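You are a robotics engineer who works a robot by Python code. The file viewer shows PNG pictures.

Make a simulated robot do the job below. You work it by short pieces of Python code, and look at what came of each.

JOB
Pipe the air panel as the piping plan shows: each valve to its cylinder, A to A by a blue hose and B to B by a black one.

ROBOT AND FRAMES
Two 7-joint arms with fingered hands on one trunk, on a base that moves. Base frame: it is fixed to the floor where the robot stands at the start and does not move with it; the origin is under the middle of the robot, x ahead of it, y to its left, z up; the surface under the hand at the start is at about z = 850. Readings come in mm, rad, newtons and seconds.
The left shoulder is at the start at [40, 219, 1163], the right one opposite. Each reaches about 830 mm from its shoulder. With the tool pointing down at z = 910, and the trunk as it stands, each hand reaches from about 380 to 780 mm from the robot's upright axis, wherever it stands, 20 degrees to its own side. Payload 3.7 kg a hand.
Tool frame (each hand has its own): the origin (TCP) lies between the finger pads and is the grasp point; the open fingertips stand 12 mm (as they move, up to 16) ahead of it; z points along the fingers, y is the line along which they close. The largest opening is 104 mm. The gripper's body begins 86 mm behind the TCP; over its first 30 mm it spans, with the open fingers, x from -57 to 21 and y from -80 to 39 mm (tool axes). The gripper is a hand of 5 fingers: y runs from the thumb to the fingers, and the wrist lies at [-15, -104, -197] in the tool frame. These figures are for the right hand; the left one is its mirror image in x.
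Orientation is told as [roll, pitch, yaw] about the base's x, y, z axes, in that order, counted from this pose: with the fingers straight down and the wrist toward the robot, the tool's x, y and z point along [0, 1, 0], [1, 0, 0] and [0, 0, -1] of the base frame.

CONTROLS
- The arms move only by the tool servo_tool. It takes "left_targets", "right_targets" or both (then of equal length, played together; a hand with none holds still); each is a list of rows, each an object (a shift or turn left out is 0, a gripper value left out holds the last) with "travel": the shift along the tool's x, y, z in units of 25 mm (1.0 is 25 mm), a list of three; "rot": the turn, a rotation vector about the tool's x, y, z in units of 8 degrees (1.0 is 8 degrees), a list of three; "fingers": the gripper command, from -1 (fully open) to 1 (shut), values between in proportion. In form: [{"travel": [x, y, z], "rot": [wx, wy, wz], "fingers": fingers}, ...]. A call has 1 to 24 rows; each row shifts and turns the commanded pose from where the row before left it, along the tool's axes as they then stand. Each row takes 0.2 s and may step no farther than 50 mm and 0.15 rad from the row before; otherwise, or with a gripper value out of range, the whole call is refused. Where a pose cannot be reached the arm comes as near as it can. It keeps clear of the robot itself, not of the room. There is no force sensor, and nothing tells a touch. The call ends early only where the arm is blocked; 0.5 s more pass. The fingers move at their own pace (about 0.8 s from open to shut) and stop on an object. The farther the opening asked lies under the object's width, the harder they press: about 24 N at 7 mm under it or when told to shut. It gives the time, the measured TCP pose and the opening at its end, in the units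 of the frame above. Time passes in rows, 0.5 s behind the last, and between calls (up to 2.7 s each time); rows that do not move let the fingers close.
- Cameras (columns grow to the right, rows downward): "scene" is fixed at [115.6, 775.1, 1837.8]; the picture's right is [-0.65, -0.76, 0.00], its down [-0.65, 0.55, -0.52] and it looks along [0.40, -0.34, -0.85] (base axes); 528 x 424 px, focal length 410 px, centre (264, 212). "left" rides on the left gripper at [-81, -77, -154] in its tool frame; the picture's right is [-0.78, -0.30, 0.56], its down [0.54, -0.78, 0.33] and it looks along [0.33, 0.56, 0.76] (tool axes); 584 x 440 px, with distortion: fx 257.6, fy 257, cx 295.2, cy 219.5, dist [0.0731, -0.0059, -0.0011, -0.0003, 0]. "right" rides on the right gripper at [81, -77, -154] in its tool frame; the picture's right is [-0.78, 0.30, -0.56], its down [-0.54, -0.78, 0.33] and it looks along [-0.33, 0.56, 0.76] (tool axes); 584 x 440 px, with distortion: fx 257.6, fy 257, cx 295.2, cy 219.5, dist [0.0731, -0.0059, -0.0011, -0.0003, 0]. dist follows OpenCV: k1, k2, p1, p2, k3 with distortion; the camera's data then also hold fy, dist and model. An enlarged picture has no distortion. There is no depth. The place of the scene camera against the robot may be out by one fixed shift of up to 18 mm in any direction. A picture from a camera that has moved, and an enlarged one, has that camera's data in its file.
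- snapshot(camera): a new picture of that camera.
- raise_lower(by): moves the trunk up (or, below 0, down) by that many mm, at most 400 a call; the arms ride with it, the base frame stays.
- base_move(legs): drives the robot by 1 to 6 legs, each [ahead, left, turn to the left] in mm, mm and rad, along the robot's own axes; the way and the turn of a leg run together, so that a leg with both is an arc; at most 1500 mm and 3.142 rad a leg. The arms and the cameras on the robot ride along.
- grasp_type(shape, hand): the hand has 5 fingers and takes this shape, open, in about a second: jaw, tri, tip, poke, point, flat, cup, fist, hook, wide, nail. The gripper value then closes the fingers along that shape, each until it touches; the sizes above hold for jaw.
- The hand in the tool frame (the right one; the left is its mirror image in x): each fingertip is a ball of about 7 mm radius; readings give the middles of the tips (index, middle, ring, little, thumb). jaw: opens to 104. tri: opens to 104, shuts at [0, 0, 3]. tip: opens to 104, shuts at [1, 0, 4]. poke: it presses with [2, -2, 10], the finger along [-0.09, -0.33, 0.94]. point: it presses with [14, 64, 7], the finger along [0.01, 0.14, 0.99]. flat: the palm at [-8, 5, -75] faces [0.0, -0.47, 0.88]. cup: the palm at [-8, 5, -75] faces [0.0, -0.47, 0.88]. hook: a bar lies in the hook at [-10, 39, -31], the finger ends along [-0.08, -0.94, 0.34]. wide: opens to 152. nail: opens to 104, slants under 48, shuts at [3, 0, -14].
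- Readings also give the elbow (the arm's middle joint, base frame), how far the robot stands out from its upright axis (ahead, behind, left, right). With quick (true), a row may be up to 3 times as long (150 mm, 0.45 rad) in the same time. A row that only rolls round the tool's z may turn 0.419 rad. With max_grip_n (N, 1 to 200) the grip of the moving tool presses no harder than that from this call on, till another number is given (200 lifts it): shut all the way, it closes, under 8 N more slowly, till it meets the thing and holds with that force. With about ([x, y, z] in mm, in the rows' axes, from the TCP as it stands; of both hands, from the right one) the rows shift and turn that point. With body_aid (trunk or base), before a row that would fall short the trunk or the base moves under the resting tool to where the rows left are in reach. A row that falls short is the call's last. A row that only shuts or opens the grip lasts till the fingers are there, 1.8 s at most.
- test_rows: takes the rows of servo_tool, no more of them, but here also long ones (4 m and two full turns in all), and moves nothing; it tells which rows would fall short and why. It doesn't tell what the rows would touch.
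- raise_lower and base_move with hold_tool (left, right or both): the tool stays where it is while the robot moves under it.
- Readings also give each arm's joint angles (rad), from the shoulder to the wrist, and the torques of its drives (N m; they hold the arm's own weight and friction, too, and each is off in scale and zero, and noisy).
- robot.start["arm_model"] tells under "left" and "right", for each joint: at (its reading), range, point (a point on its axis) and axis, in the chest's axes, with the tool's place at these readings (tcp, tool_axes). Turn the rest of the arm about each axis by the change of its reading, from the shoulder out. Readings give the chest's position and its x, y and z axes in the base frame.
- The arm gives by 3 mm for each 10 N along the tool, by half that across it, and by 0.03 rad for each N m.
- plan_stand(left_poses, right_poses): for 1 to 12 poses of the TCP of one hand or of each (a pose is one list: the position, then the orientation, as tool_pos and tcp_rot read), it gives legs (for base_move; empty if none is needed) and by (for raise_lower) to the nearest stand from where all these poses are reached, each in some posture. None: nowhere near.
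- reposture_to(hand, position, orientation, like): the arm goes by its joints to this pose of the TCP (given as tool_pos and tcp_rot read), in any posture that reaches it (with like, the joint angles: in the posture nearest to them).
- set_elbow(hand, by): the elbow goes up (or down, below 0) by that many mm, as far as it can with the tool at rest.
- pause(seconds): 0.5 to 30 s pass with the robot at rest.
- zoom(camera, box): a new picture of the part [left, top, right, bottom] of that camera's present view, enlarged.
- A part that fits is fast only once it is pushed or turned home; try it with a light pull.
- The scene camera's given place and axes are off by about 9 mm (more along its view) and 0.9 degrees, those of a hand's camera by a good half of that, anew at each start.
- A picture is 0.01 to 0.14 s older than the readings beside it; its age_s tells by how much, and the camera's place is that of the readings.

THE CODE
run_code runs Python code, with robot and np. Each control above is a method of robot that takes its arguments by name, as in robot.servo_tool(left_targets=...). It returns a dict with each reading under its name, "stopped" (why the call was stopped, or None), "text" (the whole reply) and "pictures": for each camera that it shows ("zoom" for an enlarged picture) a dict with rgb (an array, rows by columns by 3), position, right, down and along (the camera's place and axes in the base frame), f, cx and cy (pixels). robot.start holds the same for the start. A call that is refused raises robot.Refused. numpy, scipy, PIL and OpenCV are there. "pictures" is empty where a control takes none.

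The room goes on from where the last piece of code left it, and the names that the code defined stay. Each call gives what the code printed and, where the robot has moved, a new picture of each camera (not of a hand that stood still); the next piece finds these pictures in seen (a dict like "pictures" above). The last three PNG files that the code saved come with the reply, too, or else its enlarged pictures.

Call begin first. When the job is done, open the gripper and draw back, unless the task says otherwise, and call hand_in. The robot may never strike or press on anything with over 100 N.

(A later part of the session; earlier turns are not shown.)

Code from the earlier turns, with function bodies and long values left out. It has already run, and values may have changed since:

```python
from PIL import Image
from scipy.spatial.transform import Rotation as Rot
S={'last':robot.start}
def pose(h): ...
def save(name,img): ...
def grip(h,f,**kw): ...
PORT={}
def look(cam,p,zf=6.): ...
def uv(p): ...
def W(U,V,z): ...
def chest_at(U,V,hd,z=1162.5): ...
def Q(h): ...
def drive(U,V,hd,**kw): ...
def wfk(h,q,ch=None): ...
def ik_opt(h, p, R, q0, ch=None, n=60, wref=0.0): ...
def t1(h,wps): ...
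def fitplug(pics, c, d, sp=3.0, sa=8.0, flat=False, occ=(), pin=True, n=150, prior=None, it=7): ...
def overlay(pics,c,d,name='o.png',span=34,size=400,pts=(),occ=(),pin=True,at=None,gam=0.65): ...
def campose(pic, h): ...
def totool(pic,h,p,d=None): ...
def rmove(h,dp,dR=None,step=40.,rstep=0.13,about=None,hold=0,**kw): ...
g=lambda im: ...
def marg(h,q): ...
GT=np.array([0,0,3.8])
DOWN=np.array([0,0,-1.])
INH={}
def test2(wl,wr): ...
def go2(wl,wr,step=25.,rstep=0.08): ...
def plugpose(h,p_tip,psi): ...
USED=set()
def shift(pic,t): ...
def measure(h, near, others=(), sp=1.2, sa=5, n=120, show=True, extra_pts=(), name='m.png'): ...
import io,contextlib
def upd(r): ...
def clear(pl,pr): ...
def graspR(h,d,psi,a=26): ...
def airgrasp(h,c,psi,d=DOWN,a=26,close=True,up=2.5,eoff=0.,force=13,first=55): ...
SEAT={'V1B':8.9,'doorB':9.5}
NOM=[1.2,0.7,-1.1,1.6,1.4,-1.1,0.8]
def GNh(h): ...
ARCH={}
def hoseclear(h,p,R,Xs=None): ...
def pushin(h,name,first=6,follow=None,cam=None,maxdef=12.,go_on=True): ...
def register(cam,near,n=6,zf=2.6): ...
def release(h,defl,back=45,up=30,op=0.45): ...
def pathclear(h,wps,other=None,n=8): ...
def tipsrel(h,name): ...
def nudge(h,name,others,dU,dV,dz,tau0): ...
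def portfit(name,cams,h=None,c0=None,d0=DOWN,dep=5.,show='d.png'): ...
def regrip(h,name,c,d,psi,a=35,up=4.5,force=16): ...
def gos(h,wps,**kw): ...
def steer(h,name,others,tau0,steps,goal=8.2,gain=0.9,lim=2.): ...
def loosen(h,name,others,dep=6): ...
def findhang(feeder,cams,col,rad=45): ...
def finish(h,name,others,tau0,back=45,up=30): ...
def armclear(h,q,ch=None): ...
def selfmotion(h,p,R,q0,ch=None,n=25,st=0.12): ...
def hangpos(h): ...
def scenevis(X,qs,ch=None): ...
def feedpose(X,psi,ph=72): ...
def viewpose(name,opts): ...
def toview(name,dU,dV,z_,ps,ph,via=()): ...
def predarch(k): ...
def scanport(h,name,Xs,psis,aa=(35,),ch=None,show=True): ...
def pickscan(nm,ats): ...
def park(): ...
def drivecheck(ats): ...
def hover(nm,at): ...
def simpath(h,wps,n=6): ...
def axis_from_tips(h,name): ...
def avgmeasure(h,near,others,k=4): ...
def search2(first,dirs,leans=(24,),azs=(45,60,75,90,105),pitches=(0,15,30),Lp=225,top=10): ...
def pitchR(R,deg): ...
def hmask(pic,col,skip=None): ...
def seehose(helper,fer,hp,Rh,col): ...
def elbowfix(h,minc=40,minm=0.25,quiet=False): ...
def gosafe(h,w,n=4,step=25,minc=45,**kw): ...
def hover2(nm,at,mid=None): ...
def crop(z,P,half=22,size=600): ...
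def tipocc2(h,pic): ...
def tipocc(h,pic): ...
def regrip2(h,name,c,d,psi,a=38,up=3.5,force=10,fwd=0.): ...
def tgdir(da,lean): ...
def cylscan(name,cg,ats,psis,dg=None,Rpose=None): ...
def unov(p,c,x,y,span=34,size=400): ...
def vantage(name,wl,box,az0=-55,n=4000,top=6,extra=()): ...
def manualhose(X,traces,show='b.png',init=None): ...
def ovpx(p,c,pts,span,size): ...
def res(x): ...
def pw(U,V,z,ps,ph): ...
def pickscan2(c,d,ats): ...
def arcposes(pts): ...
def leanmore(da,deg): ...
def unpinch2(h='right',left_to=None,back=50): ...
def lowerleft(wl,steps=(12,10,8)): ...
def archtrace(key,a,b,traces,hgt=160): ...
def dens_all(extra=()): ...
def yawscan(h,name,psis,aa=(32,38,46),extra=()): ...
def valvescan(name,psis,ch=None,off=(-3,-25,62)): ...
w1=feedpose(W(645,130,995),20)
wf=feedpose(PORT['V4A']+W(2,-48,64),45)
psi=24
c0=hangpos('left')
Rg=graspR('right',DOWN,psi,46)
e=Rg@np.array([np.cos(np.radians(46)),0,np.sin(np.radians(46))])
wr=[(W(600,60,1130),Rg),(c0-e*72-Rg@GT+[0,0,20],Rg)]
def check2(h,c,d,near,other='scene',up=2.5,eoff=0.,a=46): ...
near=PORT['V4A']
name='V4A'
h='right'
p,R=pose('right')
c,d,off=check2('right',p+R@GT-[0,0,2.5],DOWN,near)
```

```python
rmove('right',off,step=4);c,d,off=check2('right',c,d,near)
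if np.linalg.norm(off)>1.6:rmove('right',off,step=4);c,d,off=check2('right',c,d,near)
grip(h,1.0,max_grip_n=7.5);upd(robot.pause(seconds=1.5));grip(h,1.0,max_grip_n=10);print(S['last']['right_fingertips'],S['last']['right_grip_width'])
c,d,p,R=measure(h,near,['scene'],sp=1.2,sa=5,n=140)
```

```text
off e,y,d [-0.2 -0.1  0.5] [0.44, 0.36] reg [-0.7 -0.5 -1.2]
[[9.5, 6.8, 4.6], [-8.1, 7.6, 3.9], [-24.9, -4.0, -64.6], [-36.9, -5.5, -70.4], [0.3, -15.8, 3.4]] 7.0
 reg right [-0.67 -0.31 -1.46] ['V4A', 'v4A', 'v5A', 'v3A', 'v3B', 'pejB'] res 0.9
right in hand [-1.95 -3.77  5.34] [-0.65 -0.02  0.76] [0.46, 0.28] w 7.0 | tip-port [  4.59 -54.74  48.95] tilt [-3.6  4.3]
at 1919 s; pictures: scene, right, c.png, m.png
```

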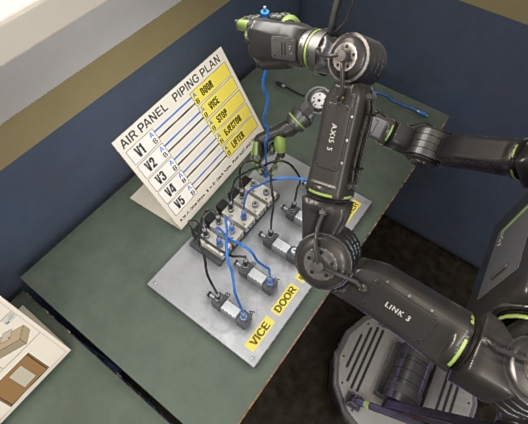

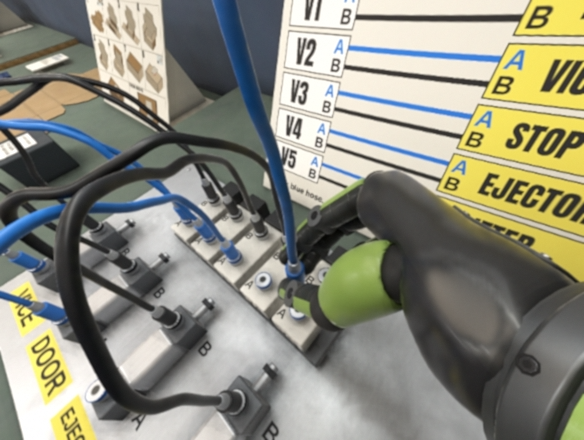

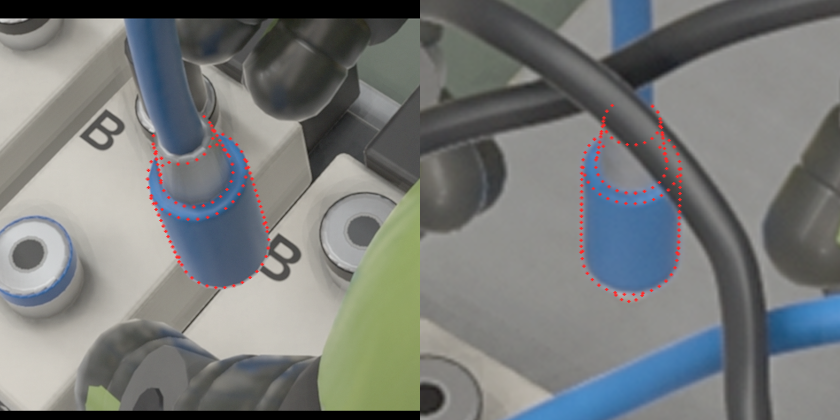

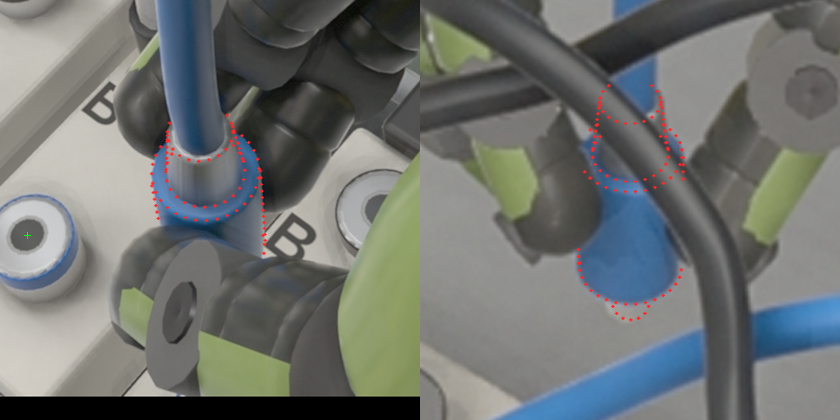

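```python
def carry2(h,name,psi,lat,hgt=8,slack=8,step=6):
    pg,Rg=plugpose(h,PORT[name]+[0,0,hgt],psi);p,R=pose(h);ct,dt=INH[h]
    dp=(pg+Rg@(ct-21*dt))-(p+R@(ct-21*dt));po,Ro=pose('left');wl=[(po+W(lat[0],lat[1],dp[2]-slack),Ro)];wr=[(pg,Rg)]
    print(hoseclear(h,pg,Rg,dens_all()))
    tx=test2(wl,wr)
    if 'every row' not in tx:raise RuntimeError(tx)
    go2(wl,wr,step=step,rstep=0.04)
carry2('right','V4A',psi,(-3,16),hgt=9,slack=9)
c,d,p,R=measure(h,near,['scene'],sp=1.0,sa=4,n=140);print(axis_from_tips(h,name),S['last']['left_grip_width'])
```

```text
[21  0  3  3 24 56 36 40 55 67 13 42]
left [ 656.  214. 1364.] err [ 0.5 -0.9 -2.1] [0. 0. 0.] w 9.9 [ 1.47  0.06 -0.77  1.5   0.3  -1.42  2.07]
right [643. 258. 946.] err [ 2.7 -0.5  0.5] [-0.4 -0.2  0.2] w 6.3 [ 0.86  0.17 -0.48  1.05  1.1  -1.07  0.16]
 reg right [-0.31  0.28 -0.27] ['v3A', 'v3B', 'pejB', 'v2A', 'pdoorB', 'v1A'] res 1.3
right in hand [-2.3  -3.83  6.15] [-0.58 -0.05  0.81] [0.48, 0.35] w 6.3 | tip-port [-2.48  1.53  7.5 ] tilt [-3.5  4. ]
(array([-2.6, -0.8]), array([36.7, 25.1, 31.4]), array([0. , 0.1, 0.1])) 9.9
at 1923 s; pictures: scene, right, left, m.png
```

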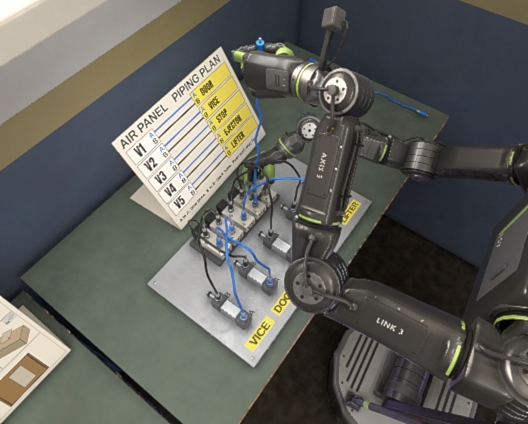

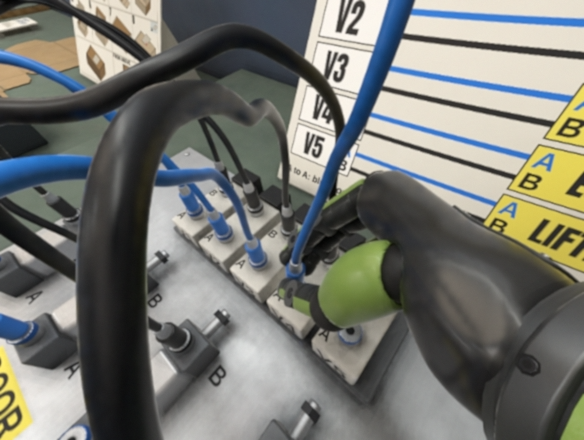

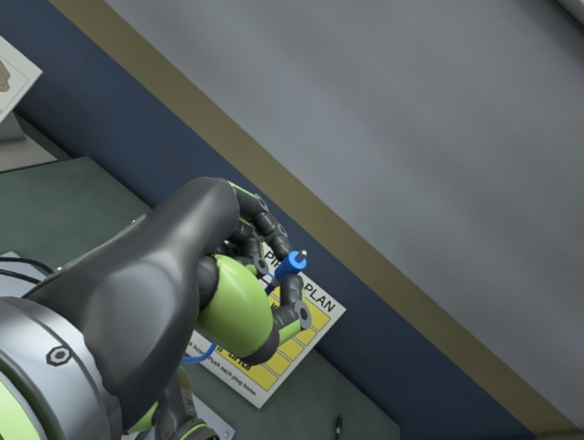

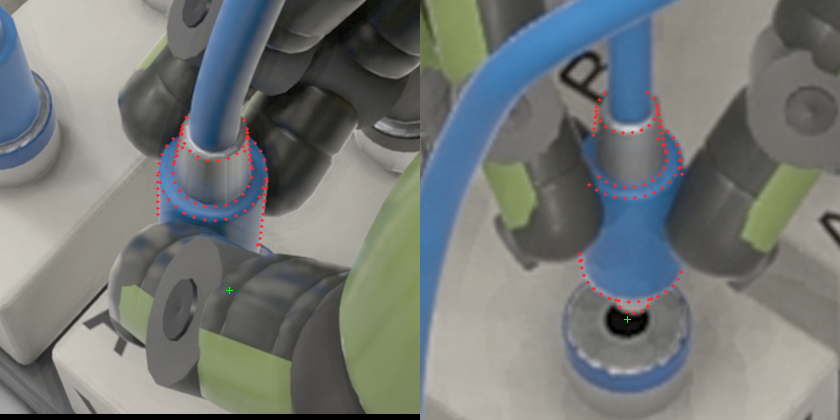

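```python
def align2(h,c,d,p,R,tip_target,frac=0.5,step=8):
    ax=np.cross(d,DOWN);n=np.linalg.norm(ax);dR=Rot.from_rotvec(ax/max(n,1e-9)*np.arctan2(n,d@DOWN)*frac).as_matrix()
    tip=c+20.5*d;tt=R.T@(tip-p);return rmove(h,np.array(tip_target)-tip,dR,about=tt,step=step,rstep=0.05)
rmove('left',W(-6,12,-2),step=6)
align2(h,c,d,p,R,near+[0,0,3.3],0.4)
c,d,p,R=measure(h,near,['scene'],sp=0.9,sa=4,n=140);print(axis_from_tips(h,name),hoseclear(h,*pose(h),dens_all()))
```

```text
reg right [ 0.28 -0.9  -1.59] ['v3A', 'v3B', 'pejB', 'v2A', 'v1A', 'v1B'] res 1.6
right in hand [-2.2  -3.66  6.15] [-0.57 -0.05  0.82] [0.49, 0.37] w 6.3 | tip-port [-0.27  0.44  3.45] tilt [-2.2  3.2]
(array([-0.9, -1.9]), array([32.4, 21.3, 27.1]), array([0.1, 0.1, 0.2])) [20 -1  3  2 23 55 36 39 53 63  8 38]
at 1925 s; pictures: scene, right, left, m.png
```

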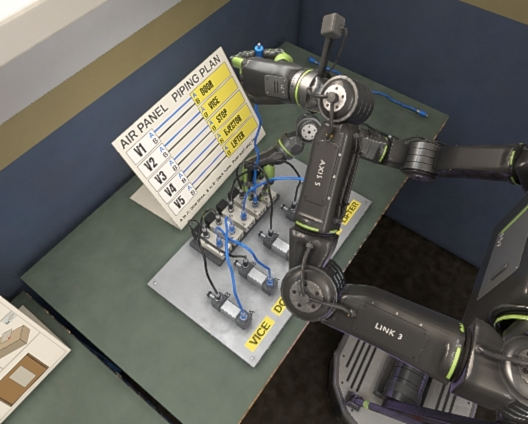

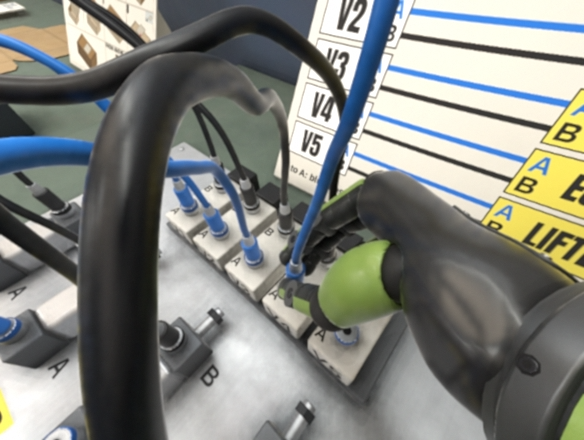

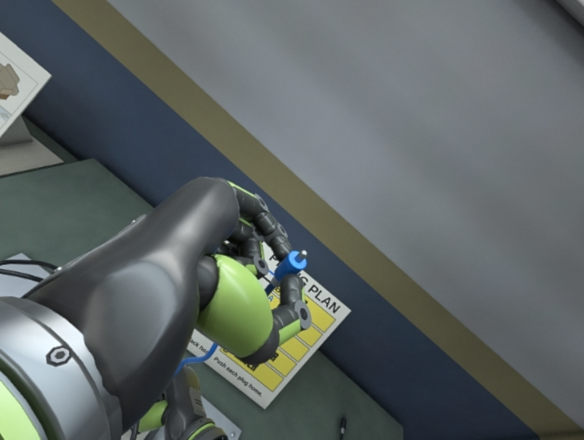

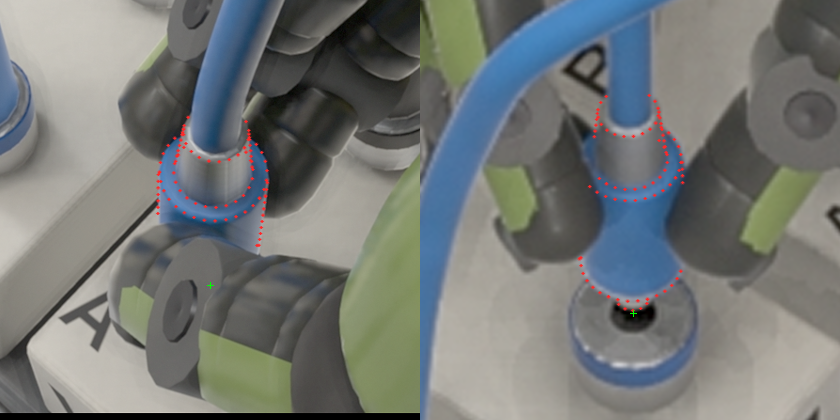

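```python
rmove('left',[0,0,-4],step=4)
t,cmd=pushin(h,name,go_on=False);S['tau0']=np.array(S['last'][h+'_joint torques'][:4]);S['defl']=t[2]-cmd
rmove('left',[0,0,-5],step=4)
dep=steer(h,name,['scene'],S['tau0'],(2.5,2.5,2),goal=4.2,gain=0.7,lim=1.3)
```

```text
centred [-0.12  0.18  2.51] 1
cmd -3.5 [ 0.11 -0.46 -2.28] [18.04, -0.34, 2.05, 2.7] 6.5
first step: not clearly in
[-0.7  1. ] 2.5 defl 2.7 depth 2.6 tilt [-2.  3.] a 35 mid 14.0 [0.48, 0.33] 3.7 F [-7. -2.  1.]
[-0.5  0.7] 2.5 defl 3.2 depth 3.7 tilt [-2.6  1.9] a 36 mid 13.0 [0.48, 0.32] 3.8 F [-11.  -3.   1.]
[-0.6  0.5] 2 defl 5.9 depth 4.1 tilt [-1.4  1. ] a 37 mid 12.1 [0.49, 0.29] 3.8 F [-5.  1. -3.]
at 1931 s; pictures: scene, right, left, m.png
```

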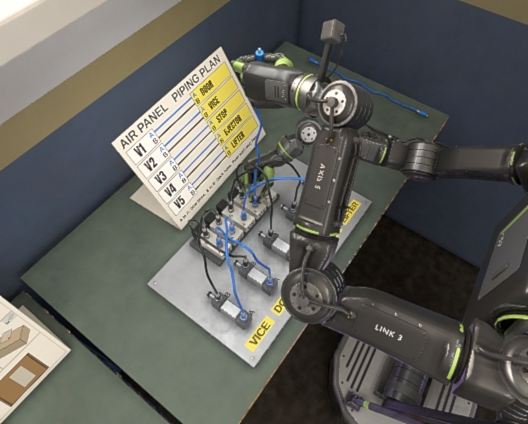

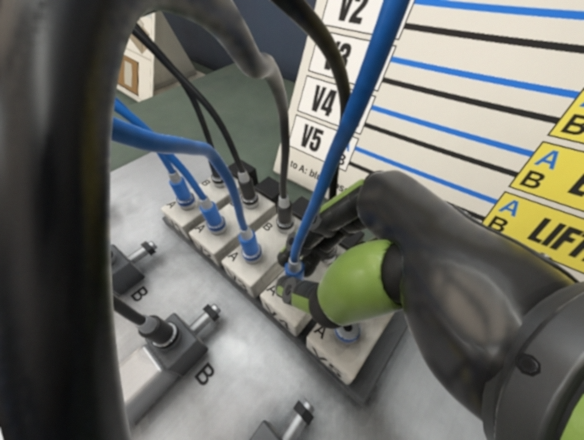

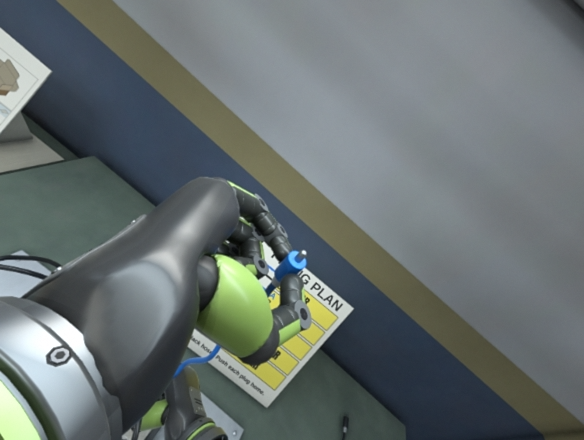

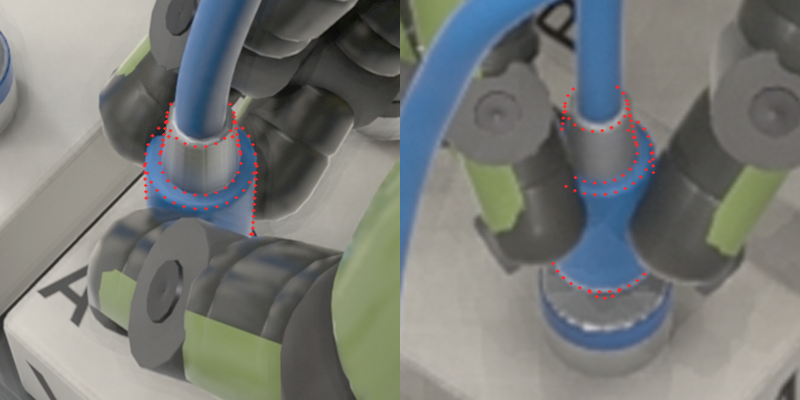

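```python
c,d=loosen(h,name,['scene'],4.3);dep=-(c+20.5*d-PORT[name])[2]
if dep>3 and abs(d[2])>np.cos(np.radians(10)):
    regrip(h,name,c,d,23,a=40,up=5,force=16);print(hoseclear(h,*pose(h),dens_all()));rmove('left',[0,0,-3],step=3)
    dep=steer(h,name,['scene'],S['tau0'],(3.5,3.5,3,2.5,2.5,2,2),gain=0.6,lim=1.3,goal=7.8)
```

```text
V4A depth 4.4 tilt [ 4.2 -3.3] [0.41, 0.38]
off [-0.6 -0.4  0.4]
index [ 2.3 11.1 25.3] r 11.3
middle [11.6  0.7 15.1] r 11.7
ring [ 21.1 -57.5  57.4] r 61.3
little [ 25.8 -67.9  53.5] r 72.7
thumb [-11.6  -3.3  22.4] r 12.1
[-16  -1   2   1  22  22  34  41  52  62   3  37]
[ 0.6 -0.3] 3.5 defl 0.8 depth 4.3 tilt [ 0.4 -1.4] a 41 mid 13.4 [0.45, 0.32] 7.1 F [-2. -1. -5.]
[ 0. -0.] 3.5 defl 5.3 depth 4.7 tilt [-1.  -2.4] a 42 mid 12.6 [0.48, 0.31] 7.1 F [  2.   2. -10.]
[-0. -0.] 3 defl 7.1 depth 5.2 tilt [-0.3 -2.4] a 42 mid 11.8 [0.47, 0.32] 6.6 F [ -1.  -0. -11.]
[-0. -0.] 2.5 defl 9.1 depth 5.3 tilt [-1.8 -2. ] a 41 mid 11.5 [0.49, 0.31] 7.5 F [  2.   3. -15.]
[-0. -0.] 2.5 defl 10.5 depth 5.8 tilt [-1.4 -2.4] a 42 mid 10.9 [0.5, 0.32] 6.9 F [ -2.  -0. -15.]
[-0. -0.] 2 defl 12.3 depth 6.1 tilt [-5.3  0.4] a 37 mid 9.9 [0.47, 0.27] 6.7 F [ -5.  -1. -15.]
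[-1.1  0.1] 2 defl 12.0 depth 7.3 tilt [-4.7 -0.3] a 38 mid 9.7 [0.48, 0.31] 6.7 F [ -6.  -0. -16.]
at 1943 s; pictures: scene, right, d.png, m.png
```

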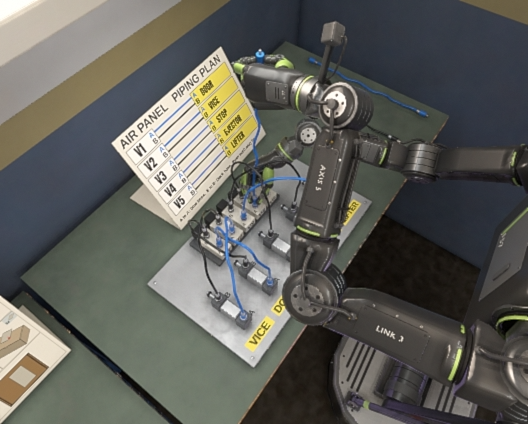

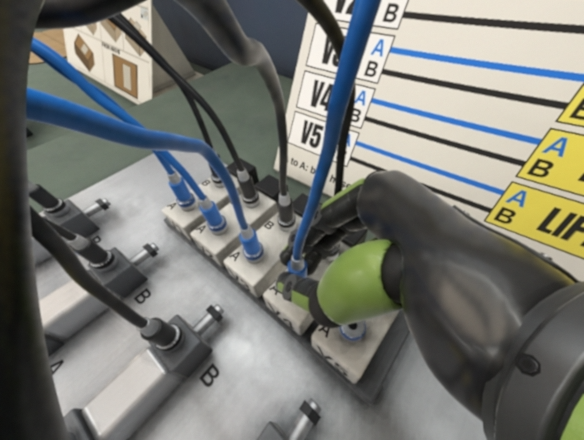

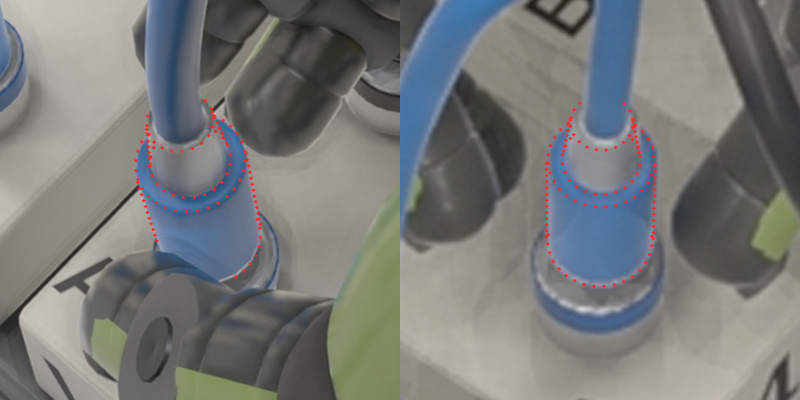

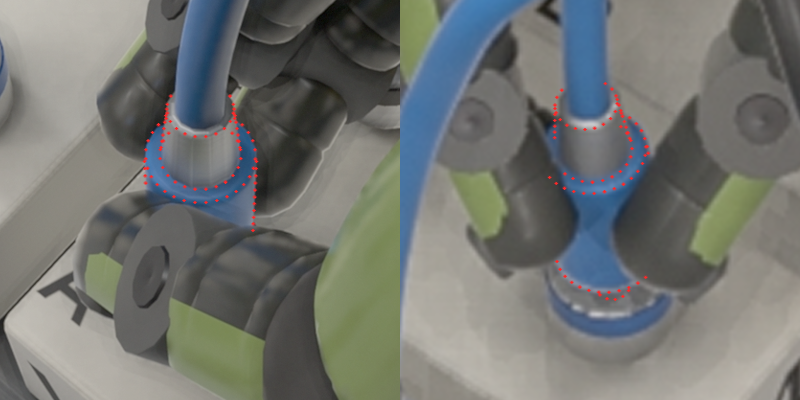

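```python
rmove('left',[0,0,-3],step=3)
dep=nudge(h,name,['scene'],-1.2,0,0.5,S['tau0']);print(axis_from_tips(h,name));dep=nudge(h,name,['scene'],-0.6,0,1.5,S['tau0']);print(axis_from_tips(h,name));tipsrel(h,name)
save('t.png',g(look('scene',PORT['V4A']+W(20,0,40),5)['rgb']))
```

```text
(-1.2, 0, 0.5) defl 12.8 depth 8.5 tilt [-5.   1.7] a 36 c [-1.3 -1.9  3.1] [0.51, 0.32] 7.0 F [-10.  -3. -14.]
(array([ 0.1, -3. ]), array([18.3,  7.9, 15.2]), array([ 0.2, -1. , -1. ]))
(-0.6, 0, 1.5) defl 13.9 depth 8.8 tilt [-5.4  1.8] a 36 c [-1.3 -1.9  3.1] [0.49, 0.32] 6.9 F [ -9.   1. -16.]
(array([ 0. , -2.5]), array([17.9,  7.1, 15.6]), array([ 0.1, -1. , -0.9]))
index [ 5.3  8.7 17.9] r 10.2
middle [12.  -2.7  7.1] r 12.3
ring [ 21.5 -59.6  48.4] r 63.3
little [ 26.2 -70.   44.4] r 74.7
thumb [-9.5 -1.  15.6] r 9.5
at 1946 s; pictures: scene, left, m.png, t.png
```

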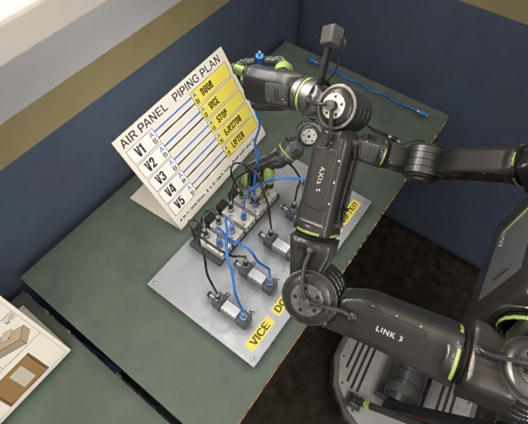

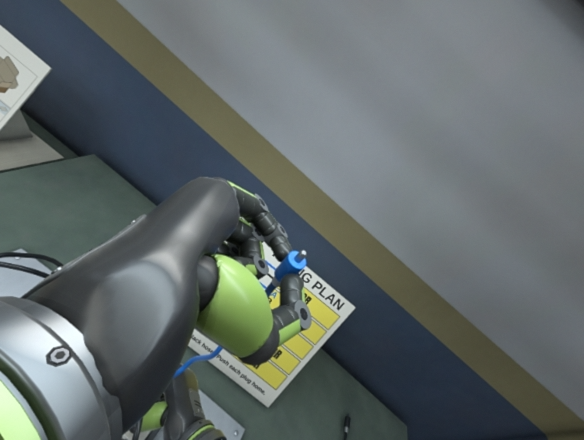

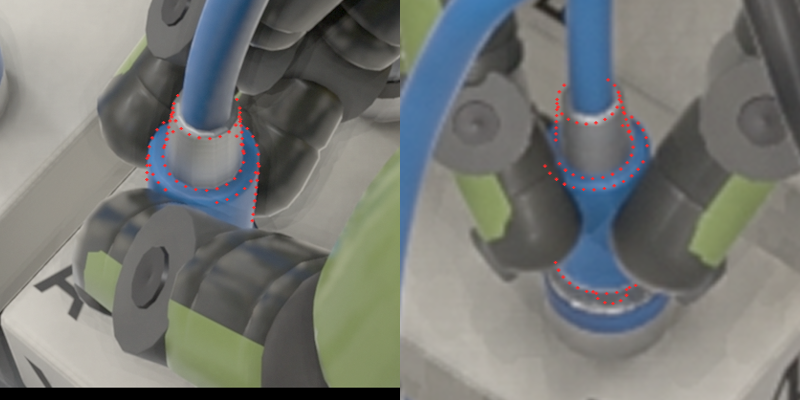

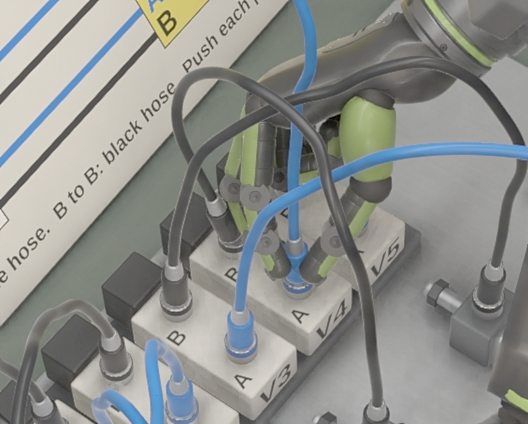

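```python
c,d=loosen(h,name,['scene'],8.5)
regrip(h,name,c,d,23,a=39,up=5,force=16)
for dz in (3,3):nudge(h,name,['scene'],0,0,dz,S['tau0'])
finish(h,name,['scene'],S['tau0'],back=45,up=20);print(SEAT[name],uv(pose('right')[0]),S['last']['left_grip_width'])
```

```text
V4A depth 8.1 tilt [2.9 2.2] [0.42, 0.4]
off [ 0.6 -1.2  1.6]
off [ 0.4 -0.2  0.5]
index [ 5.4  8.4 22.8] r 9.9
middle [12.2 -2.7 12.3] r 12.5
ring [ 21.3 -60.4  54.2] r 64.0
little [ 25.8 -72.4  50.6] r 76.8
thumb [-9.8 -6.1 17.5] r 11.5
(0, 0, 3) defl 3.0 depth 9.3 tilt [-3.6  3.7] a 34 c [-4.2 -0.6  8.3] [0.47, 0.32] 5.6 F [ 3.  2. -5.]
(0, 0, 3) defl 5.6 depth 9.3 tilt [-4.5  3.6] a 34 c [-3.9 -0.8  7.9] [0.47, 0.33] 6.1 F [ 1.  2. -8.]
(0, 0, 2.5) defl 7.8 depth 9.1 tilt [-5.3  3.2] a 34 c [-3.6 -1.   7.6] [0.47, 0.31] 6.2 F [  3.   3. -12.]
(0, 0, 2) defl 9.6 depth 9.1 tilt [-5.7  3.3] a 34 c [-3.5 -1.   7.3] [0.48, 0.32] 6.1 F [  4.   4. -15.]
(0, 0, np.float64(-15.100000000000023)) defl -3.3 depth 8.1 tilt [-3.6  4.5] a 33 c [-5.1 -0.5  8.5] [0.42, 0.31] 4.3 F [-3. -1.  8.]
V4A depth 8.0 tilt [-0.5  4.5] [0.42, 0.41]
8.0 [661.37 213.72 952.9 ] 9.9
at 1963 s; pictures: scene, right, m.png, d.png
```

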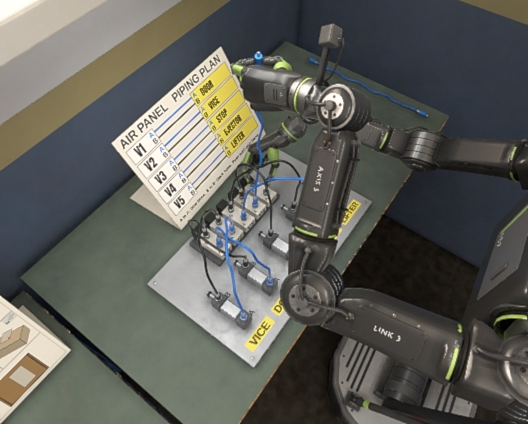

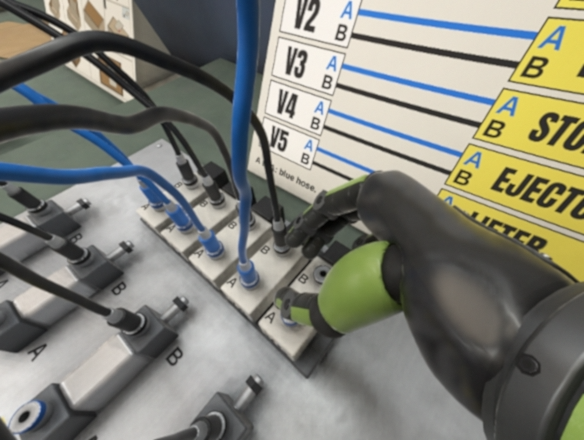

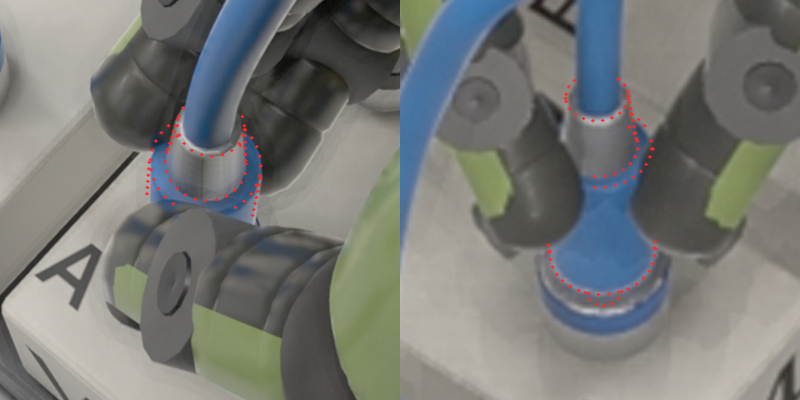

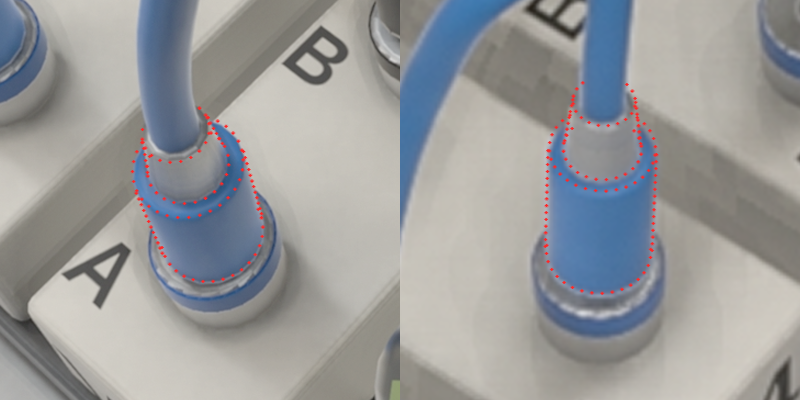

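```python
ims=[]
for nm in ('V4A','V3A','V4B','V3B'):
    portfit(nm,['right','scene'],'right',dep=9,show='d.png');ims.append(np.array(Image.open('d.png'))[:,:400])
save('t.png',np.hstack(ims))
```

```text
V4A depth 7.9 tilt [-0.5  4.5] [0.42, 0.41]
V3A depth 9.6 tilt [1.4 0.4] [0.39, 0.41]
V4B depth 5.6 tilt [-3.9 -5.1] [0.41, 0.37]
V3B depth 8.1 tilt [0.5 2.9] [0.25, 0.4]
at 1963 s; pictures: d.png, t.png
```

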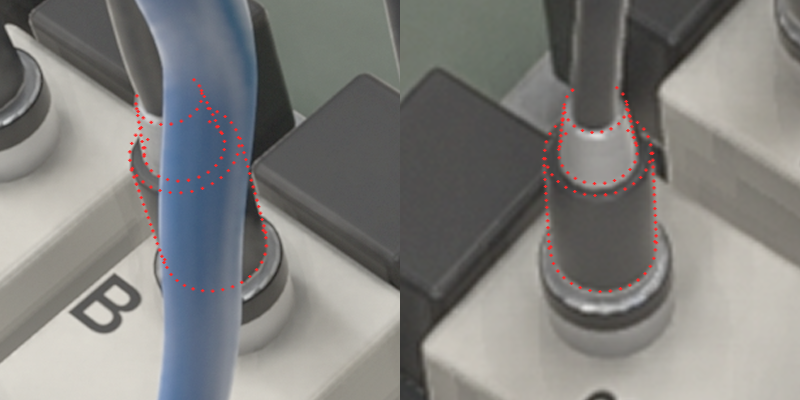

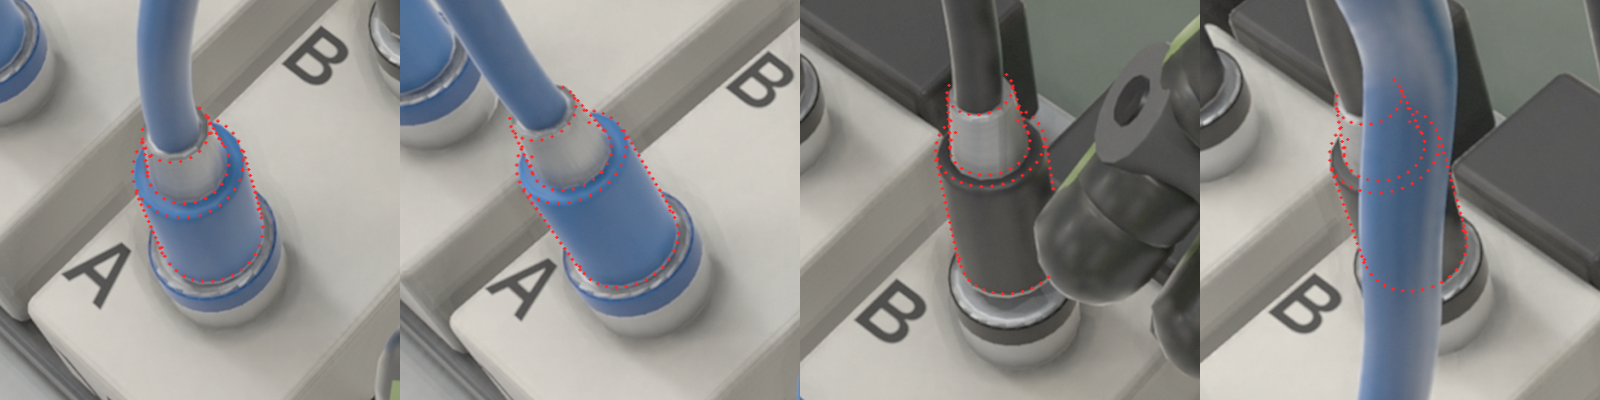

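```python
pL,RL=pose('left');top=pL+RL@(GNh('left')+[21,0,0]);A4=PORT['V4A']+[0,0,33]
cur4A=np.array([A4,A4+[0,0,40]]+list(np.linspace(A4+[0,0,80]+(top-A4)*[0.1,0.1,0],top,6)))
Xs=[v for k,v in ARCH.items() if k!='4B']+[cur4A]+[np.array([PORT[k]+[0,0,5],PORT[k]+[0,0,33]]) for k in USED if k!='V4B']
for at in [None,(33,200,10)]:
  ch=chest_at(*at,1228) if at else None
  for ps in (15,22,30,36):
    o=[]
    for a in (36,42):
        R_=graspR('right',DOWN,ps,a);p_=PORT['V4B']+[0,0,17]-R_@GT;q,ok=ik_opt('right',p_,R_,Q('right'),ch);hc=hoseclear('right',p_,R_,Xs);o.append((a,int(hc.min()),int(hc.argmin()),ok,round(float(marg('right',q)),2)))
    print(at,ps,o)
```

```text
None 15 [(36, 1, 10, True, 0.68), (42, 14, 10, True, 0.67)]
None 22 [(36, 10, 10, True, 0.62), (42, 21, 5, True, 0.57)]
None 30 [(36, 21, 10, True, 0.31), (42, 26, 0, False, 0.1)]
None 36 [(36, 25, 1, False, 0.05), (42, 27, 0, False, 0.08)]
(33, 200, 10) 15 [(36, 1, 10, True, 0.83), (42, 14, 10, True, 0.83)]
(33, 200, 10) 22 [(36, 10, 10, True, 0.78), (42, 21, 5, True, 0.77)]
(33, 200, 10) 30 [(36, 21, 10, True, 0.71), (42, 26, 0, True, 0.65)]
(33, 200, 10) 36 [(36, 25, 1, True, 0.55), (42, 27, 0, True, 0.36)]
at 1963 s; pictures: none, as the robot has not moved
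```

```python
def approach(h,name,psi,a=39,dep=8.,up=5,so=32,via=()):
    sg=1 if h=='right' else -1;R=graspR(h,DOWN,psi,a);e=R@np.array([sg*np.cos(np.radians(a)),0,np.sin(np.radians(a))]);g_=PORT[name]+[0,0,20.5-dep+up]
    wps=list(via)+[(g_-e*so+[0,0,16]-R@GT,R),(g_-e*16+[0,0,5]-R@GT,R)];print(t1(h,wps));gos(h,wps,step=8,rstep=0.06,quiet=True)
name='V4B';near=PORT[name]
approach('right',name,23,a=40,dep=5.6)
c,d=portfit(name,['right','scene'],'right',dep=5.6)
```

```text
every row is in reach
V4B depth 5.3 tilt [-4.  -4.9] [0.41, 0.38]
at 1966 s; pictures: scene, right, d.png
```

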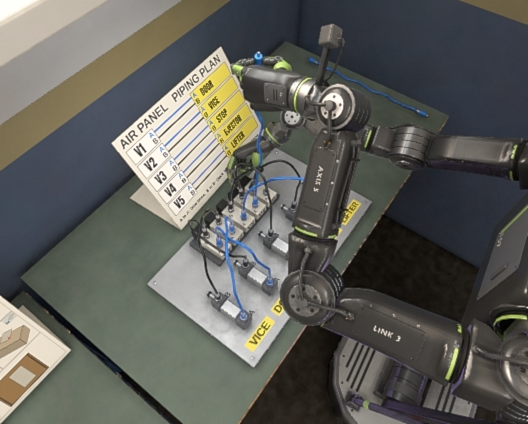

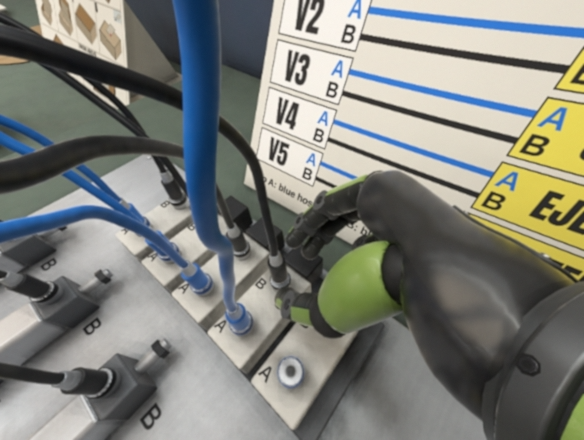

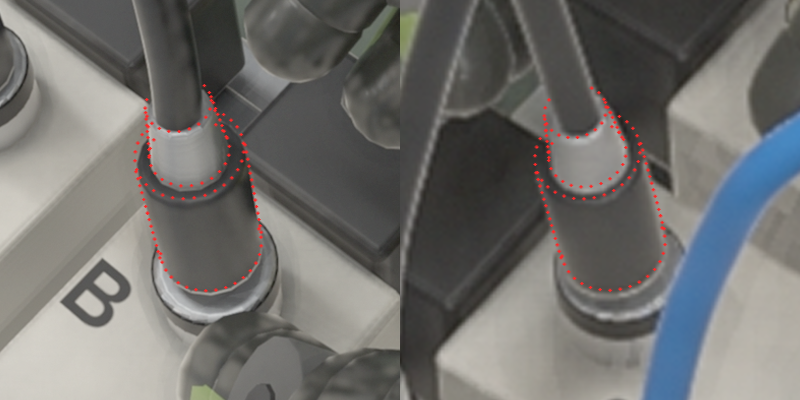

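```python
regrip(h,name,c,d,23,a=39,up=5,force=16)
dep=steer(h,name,['scene'],S['tau0'],(3.5,3.5,3,2.5,2.5,2,2),gain=0.6,lim=1.3,goal=8.0)
```

```text
off [-0.2  0.2 -0.6]
index [ 5.9 10.4 25.3] r 12.0
middle [13.8 -0.7 14. ] r 13.8
ring [ 20.9 -58.1  57.7] r 61.7
little [ 24.7 -70.3  54.6] r 74.5
thumb [-8.6 -3.3 21. ] r 9.2
[-0.8 -0.3] 3.5 defl 1.5 depth 5.9 tilt [-4.8 -1.1] a 38 mid 13.7 [0.38, 0.34] 5.3 F [ 20.   9. -13.]
[-1.  -0.2] 3.5 defl 4.7 depth 6.0 tilt [-4.5 -0.7] a 38 mid 14.3 [0.39, 0.34] 4.9 F [  7.   4. -11.]
[-0.9 -0.2] 3 defl 6.8 depth 6.5 tilt [-4.1 -0.9] a 38 mid 12.4 [0.35, 0.35] 5.0 F [ 10.   6. -16.]
[-0.9 -0.2] 2.5 defl 6.7 depth 8.7 tilt [-4.1 -0.2] a 38 mid 10.8 [0.38, 0.35] 6.2 F [  5.   4. -15.]
at 1974 s; pictures: scene, right, m.png
```

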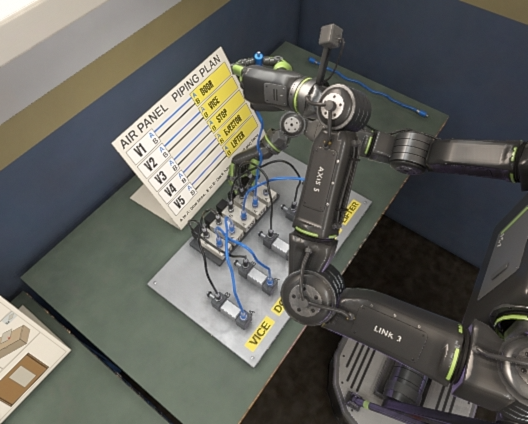

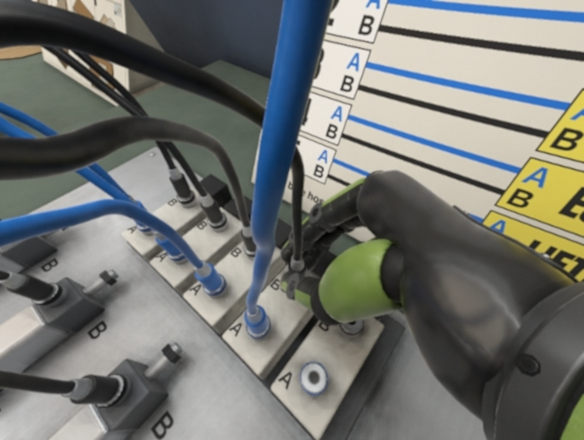

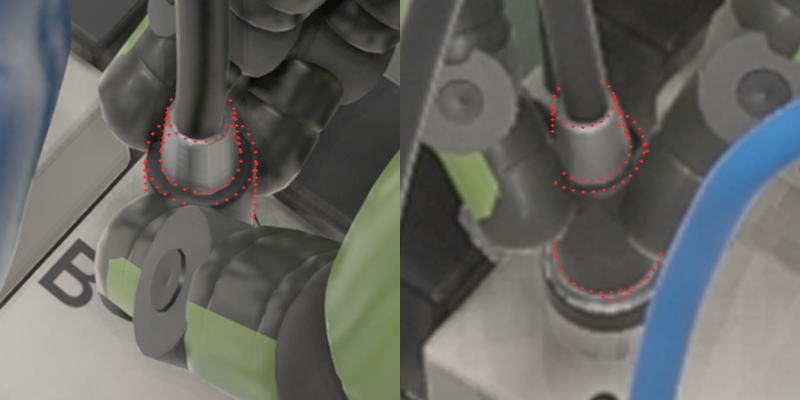

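```python
def finish2(h,name,others,back=40,up=25,n=2):
    for dz in (2.5,2,1.5)[:n]:
        lat=np.clip(uv(pose(h)[1]@INH[h][1])[:2]*12,-1.2,1.2);nudge(h,name,others,round(float(lat[0]),1),round(float(lat[1]),1),dz,S['tau0'])
    release(h,S['defl']-1,back,up);c,d=portfit(name,[h]+list(others),h,dep=9);SEAT[name]=round(-(c+20.5*d-PORT[name])[2],1)
finish2(h,name,['scene'],back=32,up=20);save('p.png',np.array(Image.open('d.png')))
name='V4A';near=PORT[name];pR,RR=pose('right')
approach('right',name,23,a=40,dep=8,so=38)
c,d=portfit(name,['right','scene'],'right',dep=8)
```

```text
(-0.8, -0.1, 2.5) defl 9.8 depth 8.8 tilt [-3.  -0.5] a 38 c [-3.4  0.1  6.3] [0.37, 0.34] 6.4 F [  0.   1. -15.]
(-0.6, -0.1, 2) defl 11.4 depth 9.1 tilt [-2.1 -0.2] a 38 c [-3.6 -0.1  6.5] [0.4, 0.34] 6.8 F [  5.   4. -19.]
V4B depth 9.0 tilt [-0.   0.6] [0.42, 0.46]
every row is in reach
V4A depth 8.1 tilt [-0.7  3.6] [0.46, 0.39]
at 1981 s; pictures: scene, right, m.png, p.png, d.png
```

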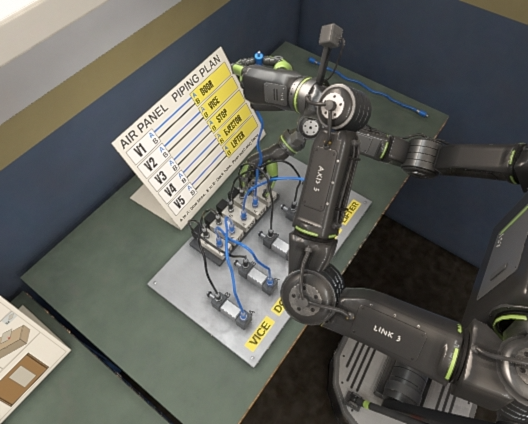

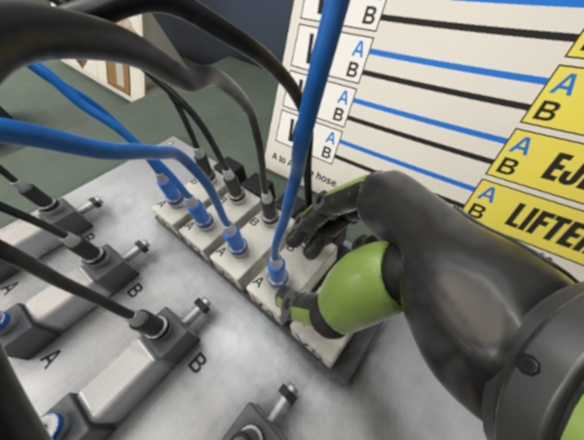

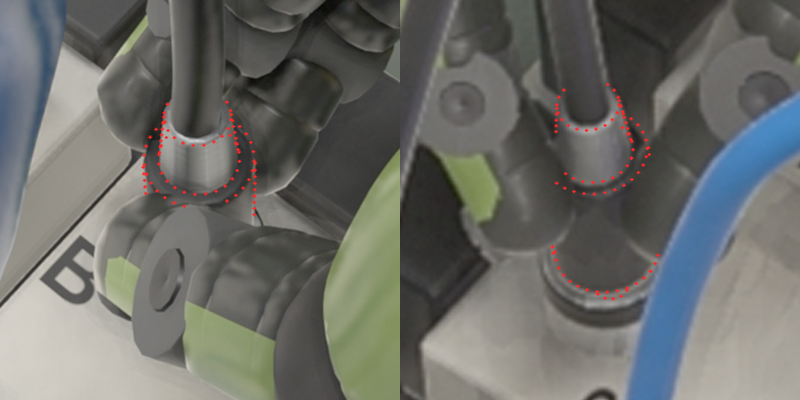

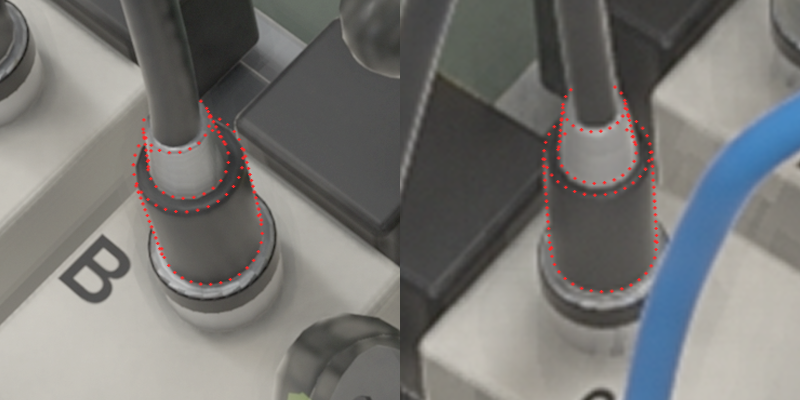

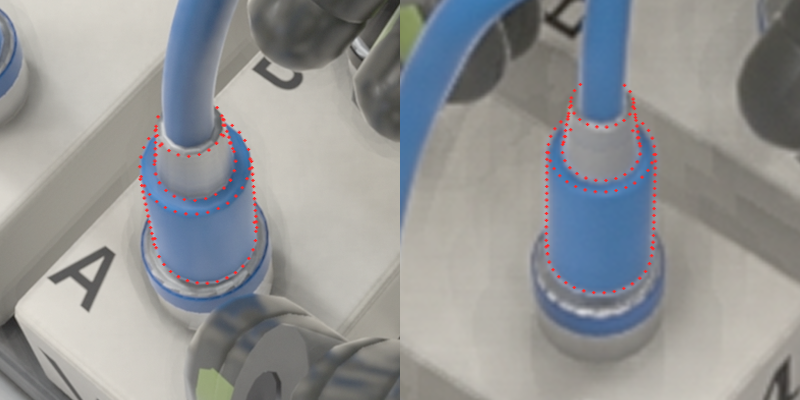

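```python
regrip(h,name,c,d,23,a=39,up=5,force=16)
for dz in (3,3):nudge(h,name,['scene'],-0.5,0.7,dz,S['tau0'])
finish2(h,name,['scene'],back=45,up=20)
portfit('V4B',['right','scene'],'right',dep=9,show='p.png');print(S['last']['left_grip_width'])
```

```text
off [-1.   5.  -1.4]
off [-1.1  2.4 -1.3]
index [-0.8  9.1 21.5] r 9.1
middle [12.8  1.3 11.1] r 12.9
ring [ 19.1 -55.6  53.3] r 58.8
little [ 22.8 -66.9  49.5] r 70.7
thumb [-10.4  -0.2  16.8] r 10.4
(-0.5, 0.7, 3) defl 2.8 depth 13.9 tilt [-9.3  2.3] a 33 c [-10.1   0.7   6.6] [0.38, 0.28] 6.5 F [ 3.  3. -6.]
(-0.5, 0.7, 3) defl 6.9 depth 11.4 tilt [-8.8  2.7] a 33 c [-8.9  0.2  4.3] [0.45, 0.29] 5.5 F [ 0.  2. -7.]
(-1.2, 0.6, 2.5) defl 9.1 depth 13.0 tilt [-11.5   2.4] a 32 c [-9.6  0.1  5.2] [0.42, 0.29] 6.8 F [ -2.   3. -11.]
(-1.2, 0.5, 2) defl 10.8 depth 13.1 tilt [-11.    2.4] a 32 c [-9.6  0.5  4.9] [0.43, 0.31] 6.7 F [ -6.   1. -11.]
V4A depth 8.3 tilt [1.6 4.2] [0.44, 0.41]
V4B depth 12.5 tilt [7.2 1.7] [0.25, 0.29]
9.9
at 1996 s; pictures: scene, right, m.png, d.png, p.png
```

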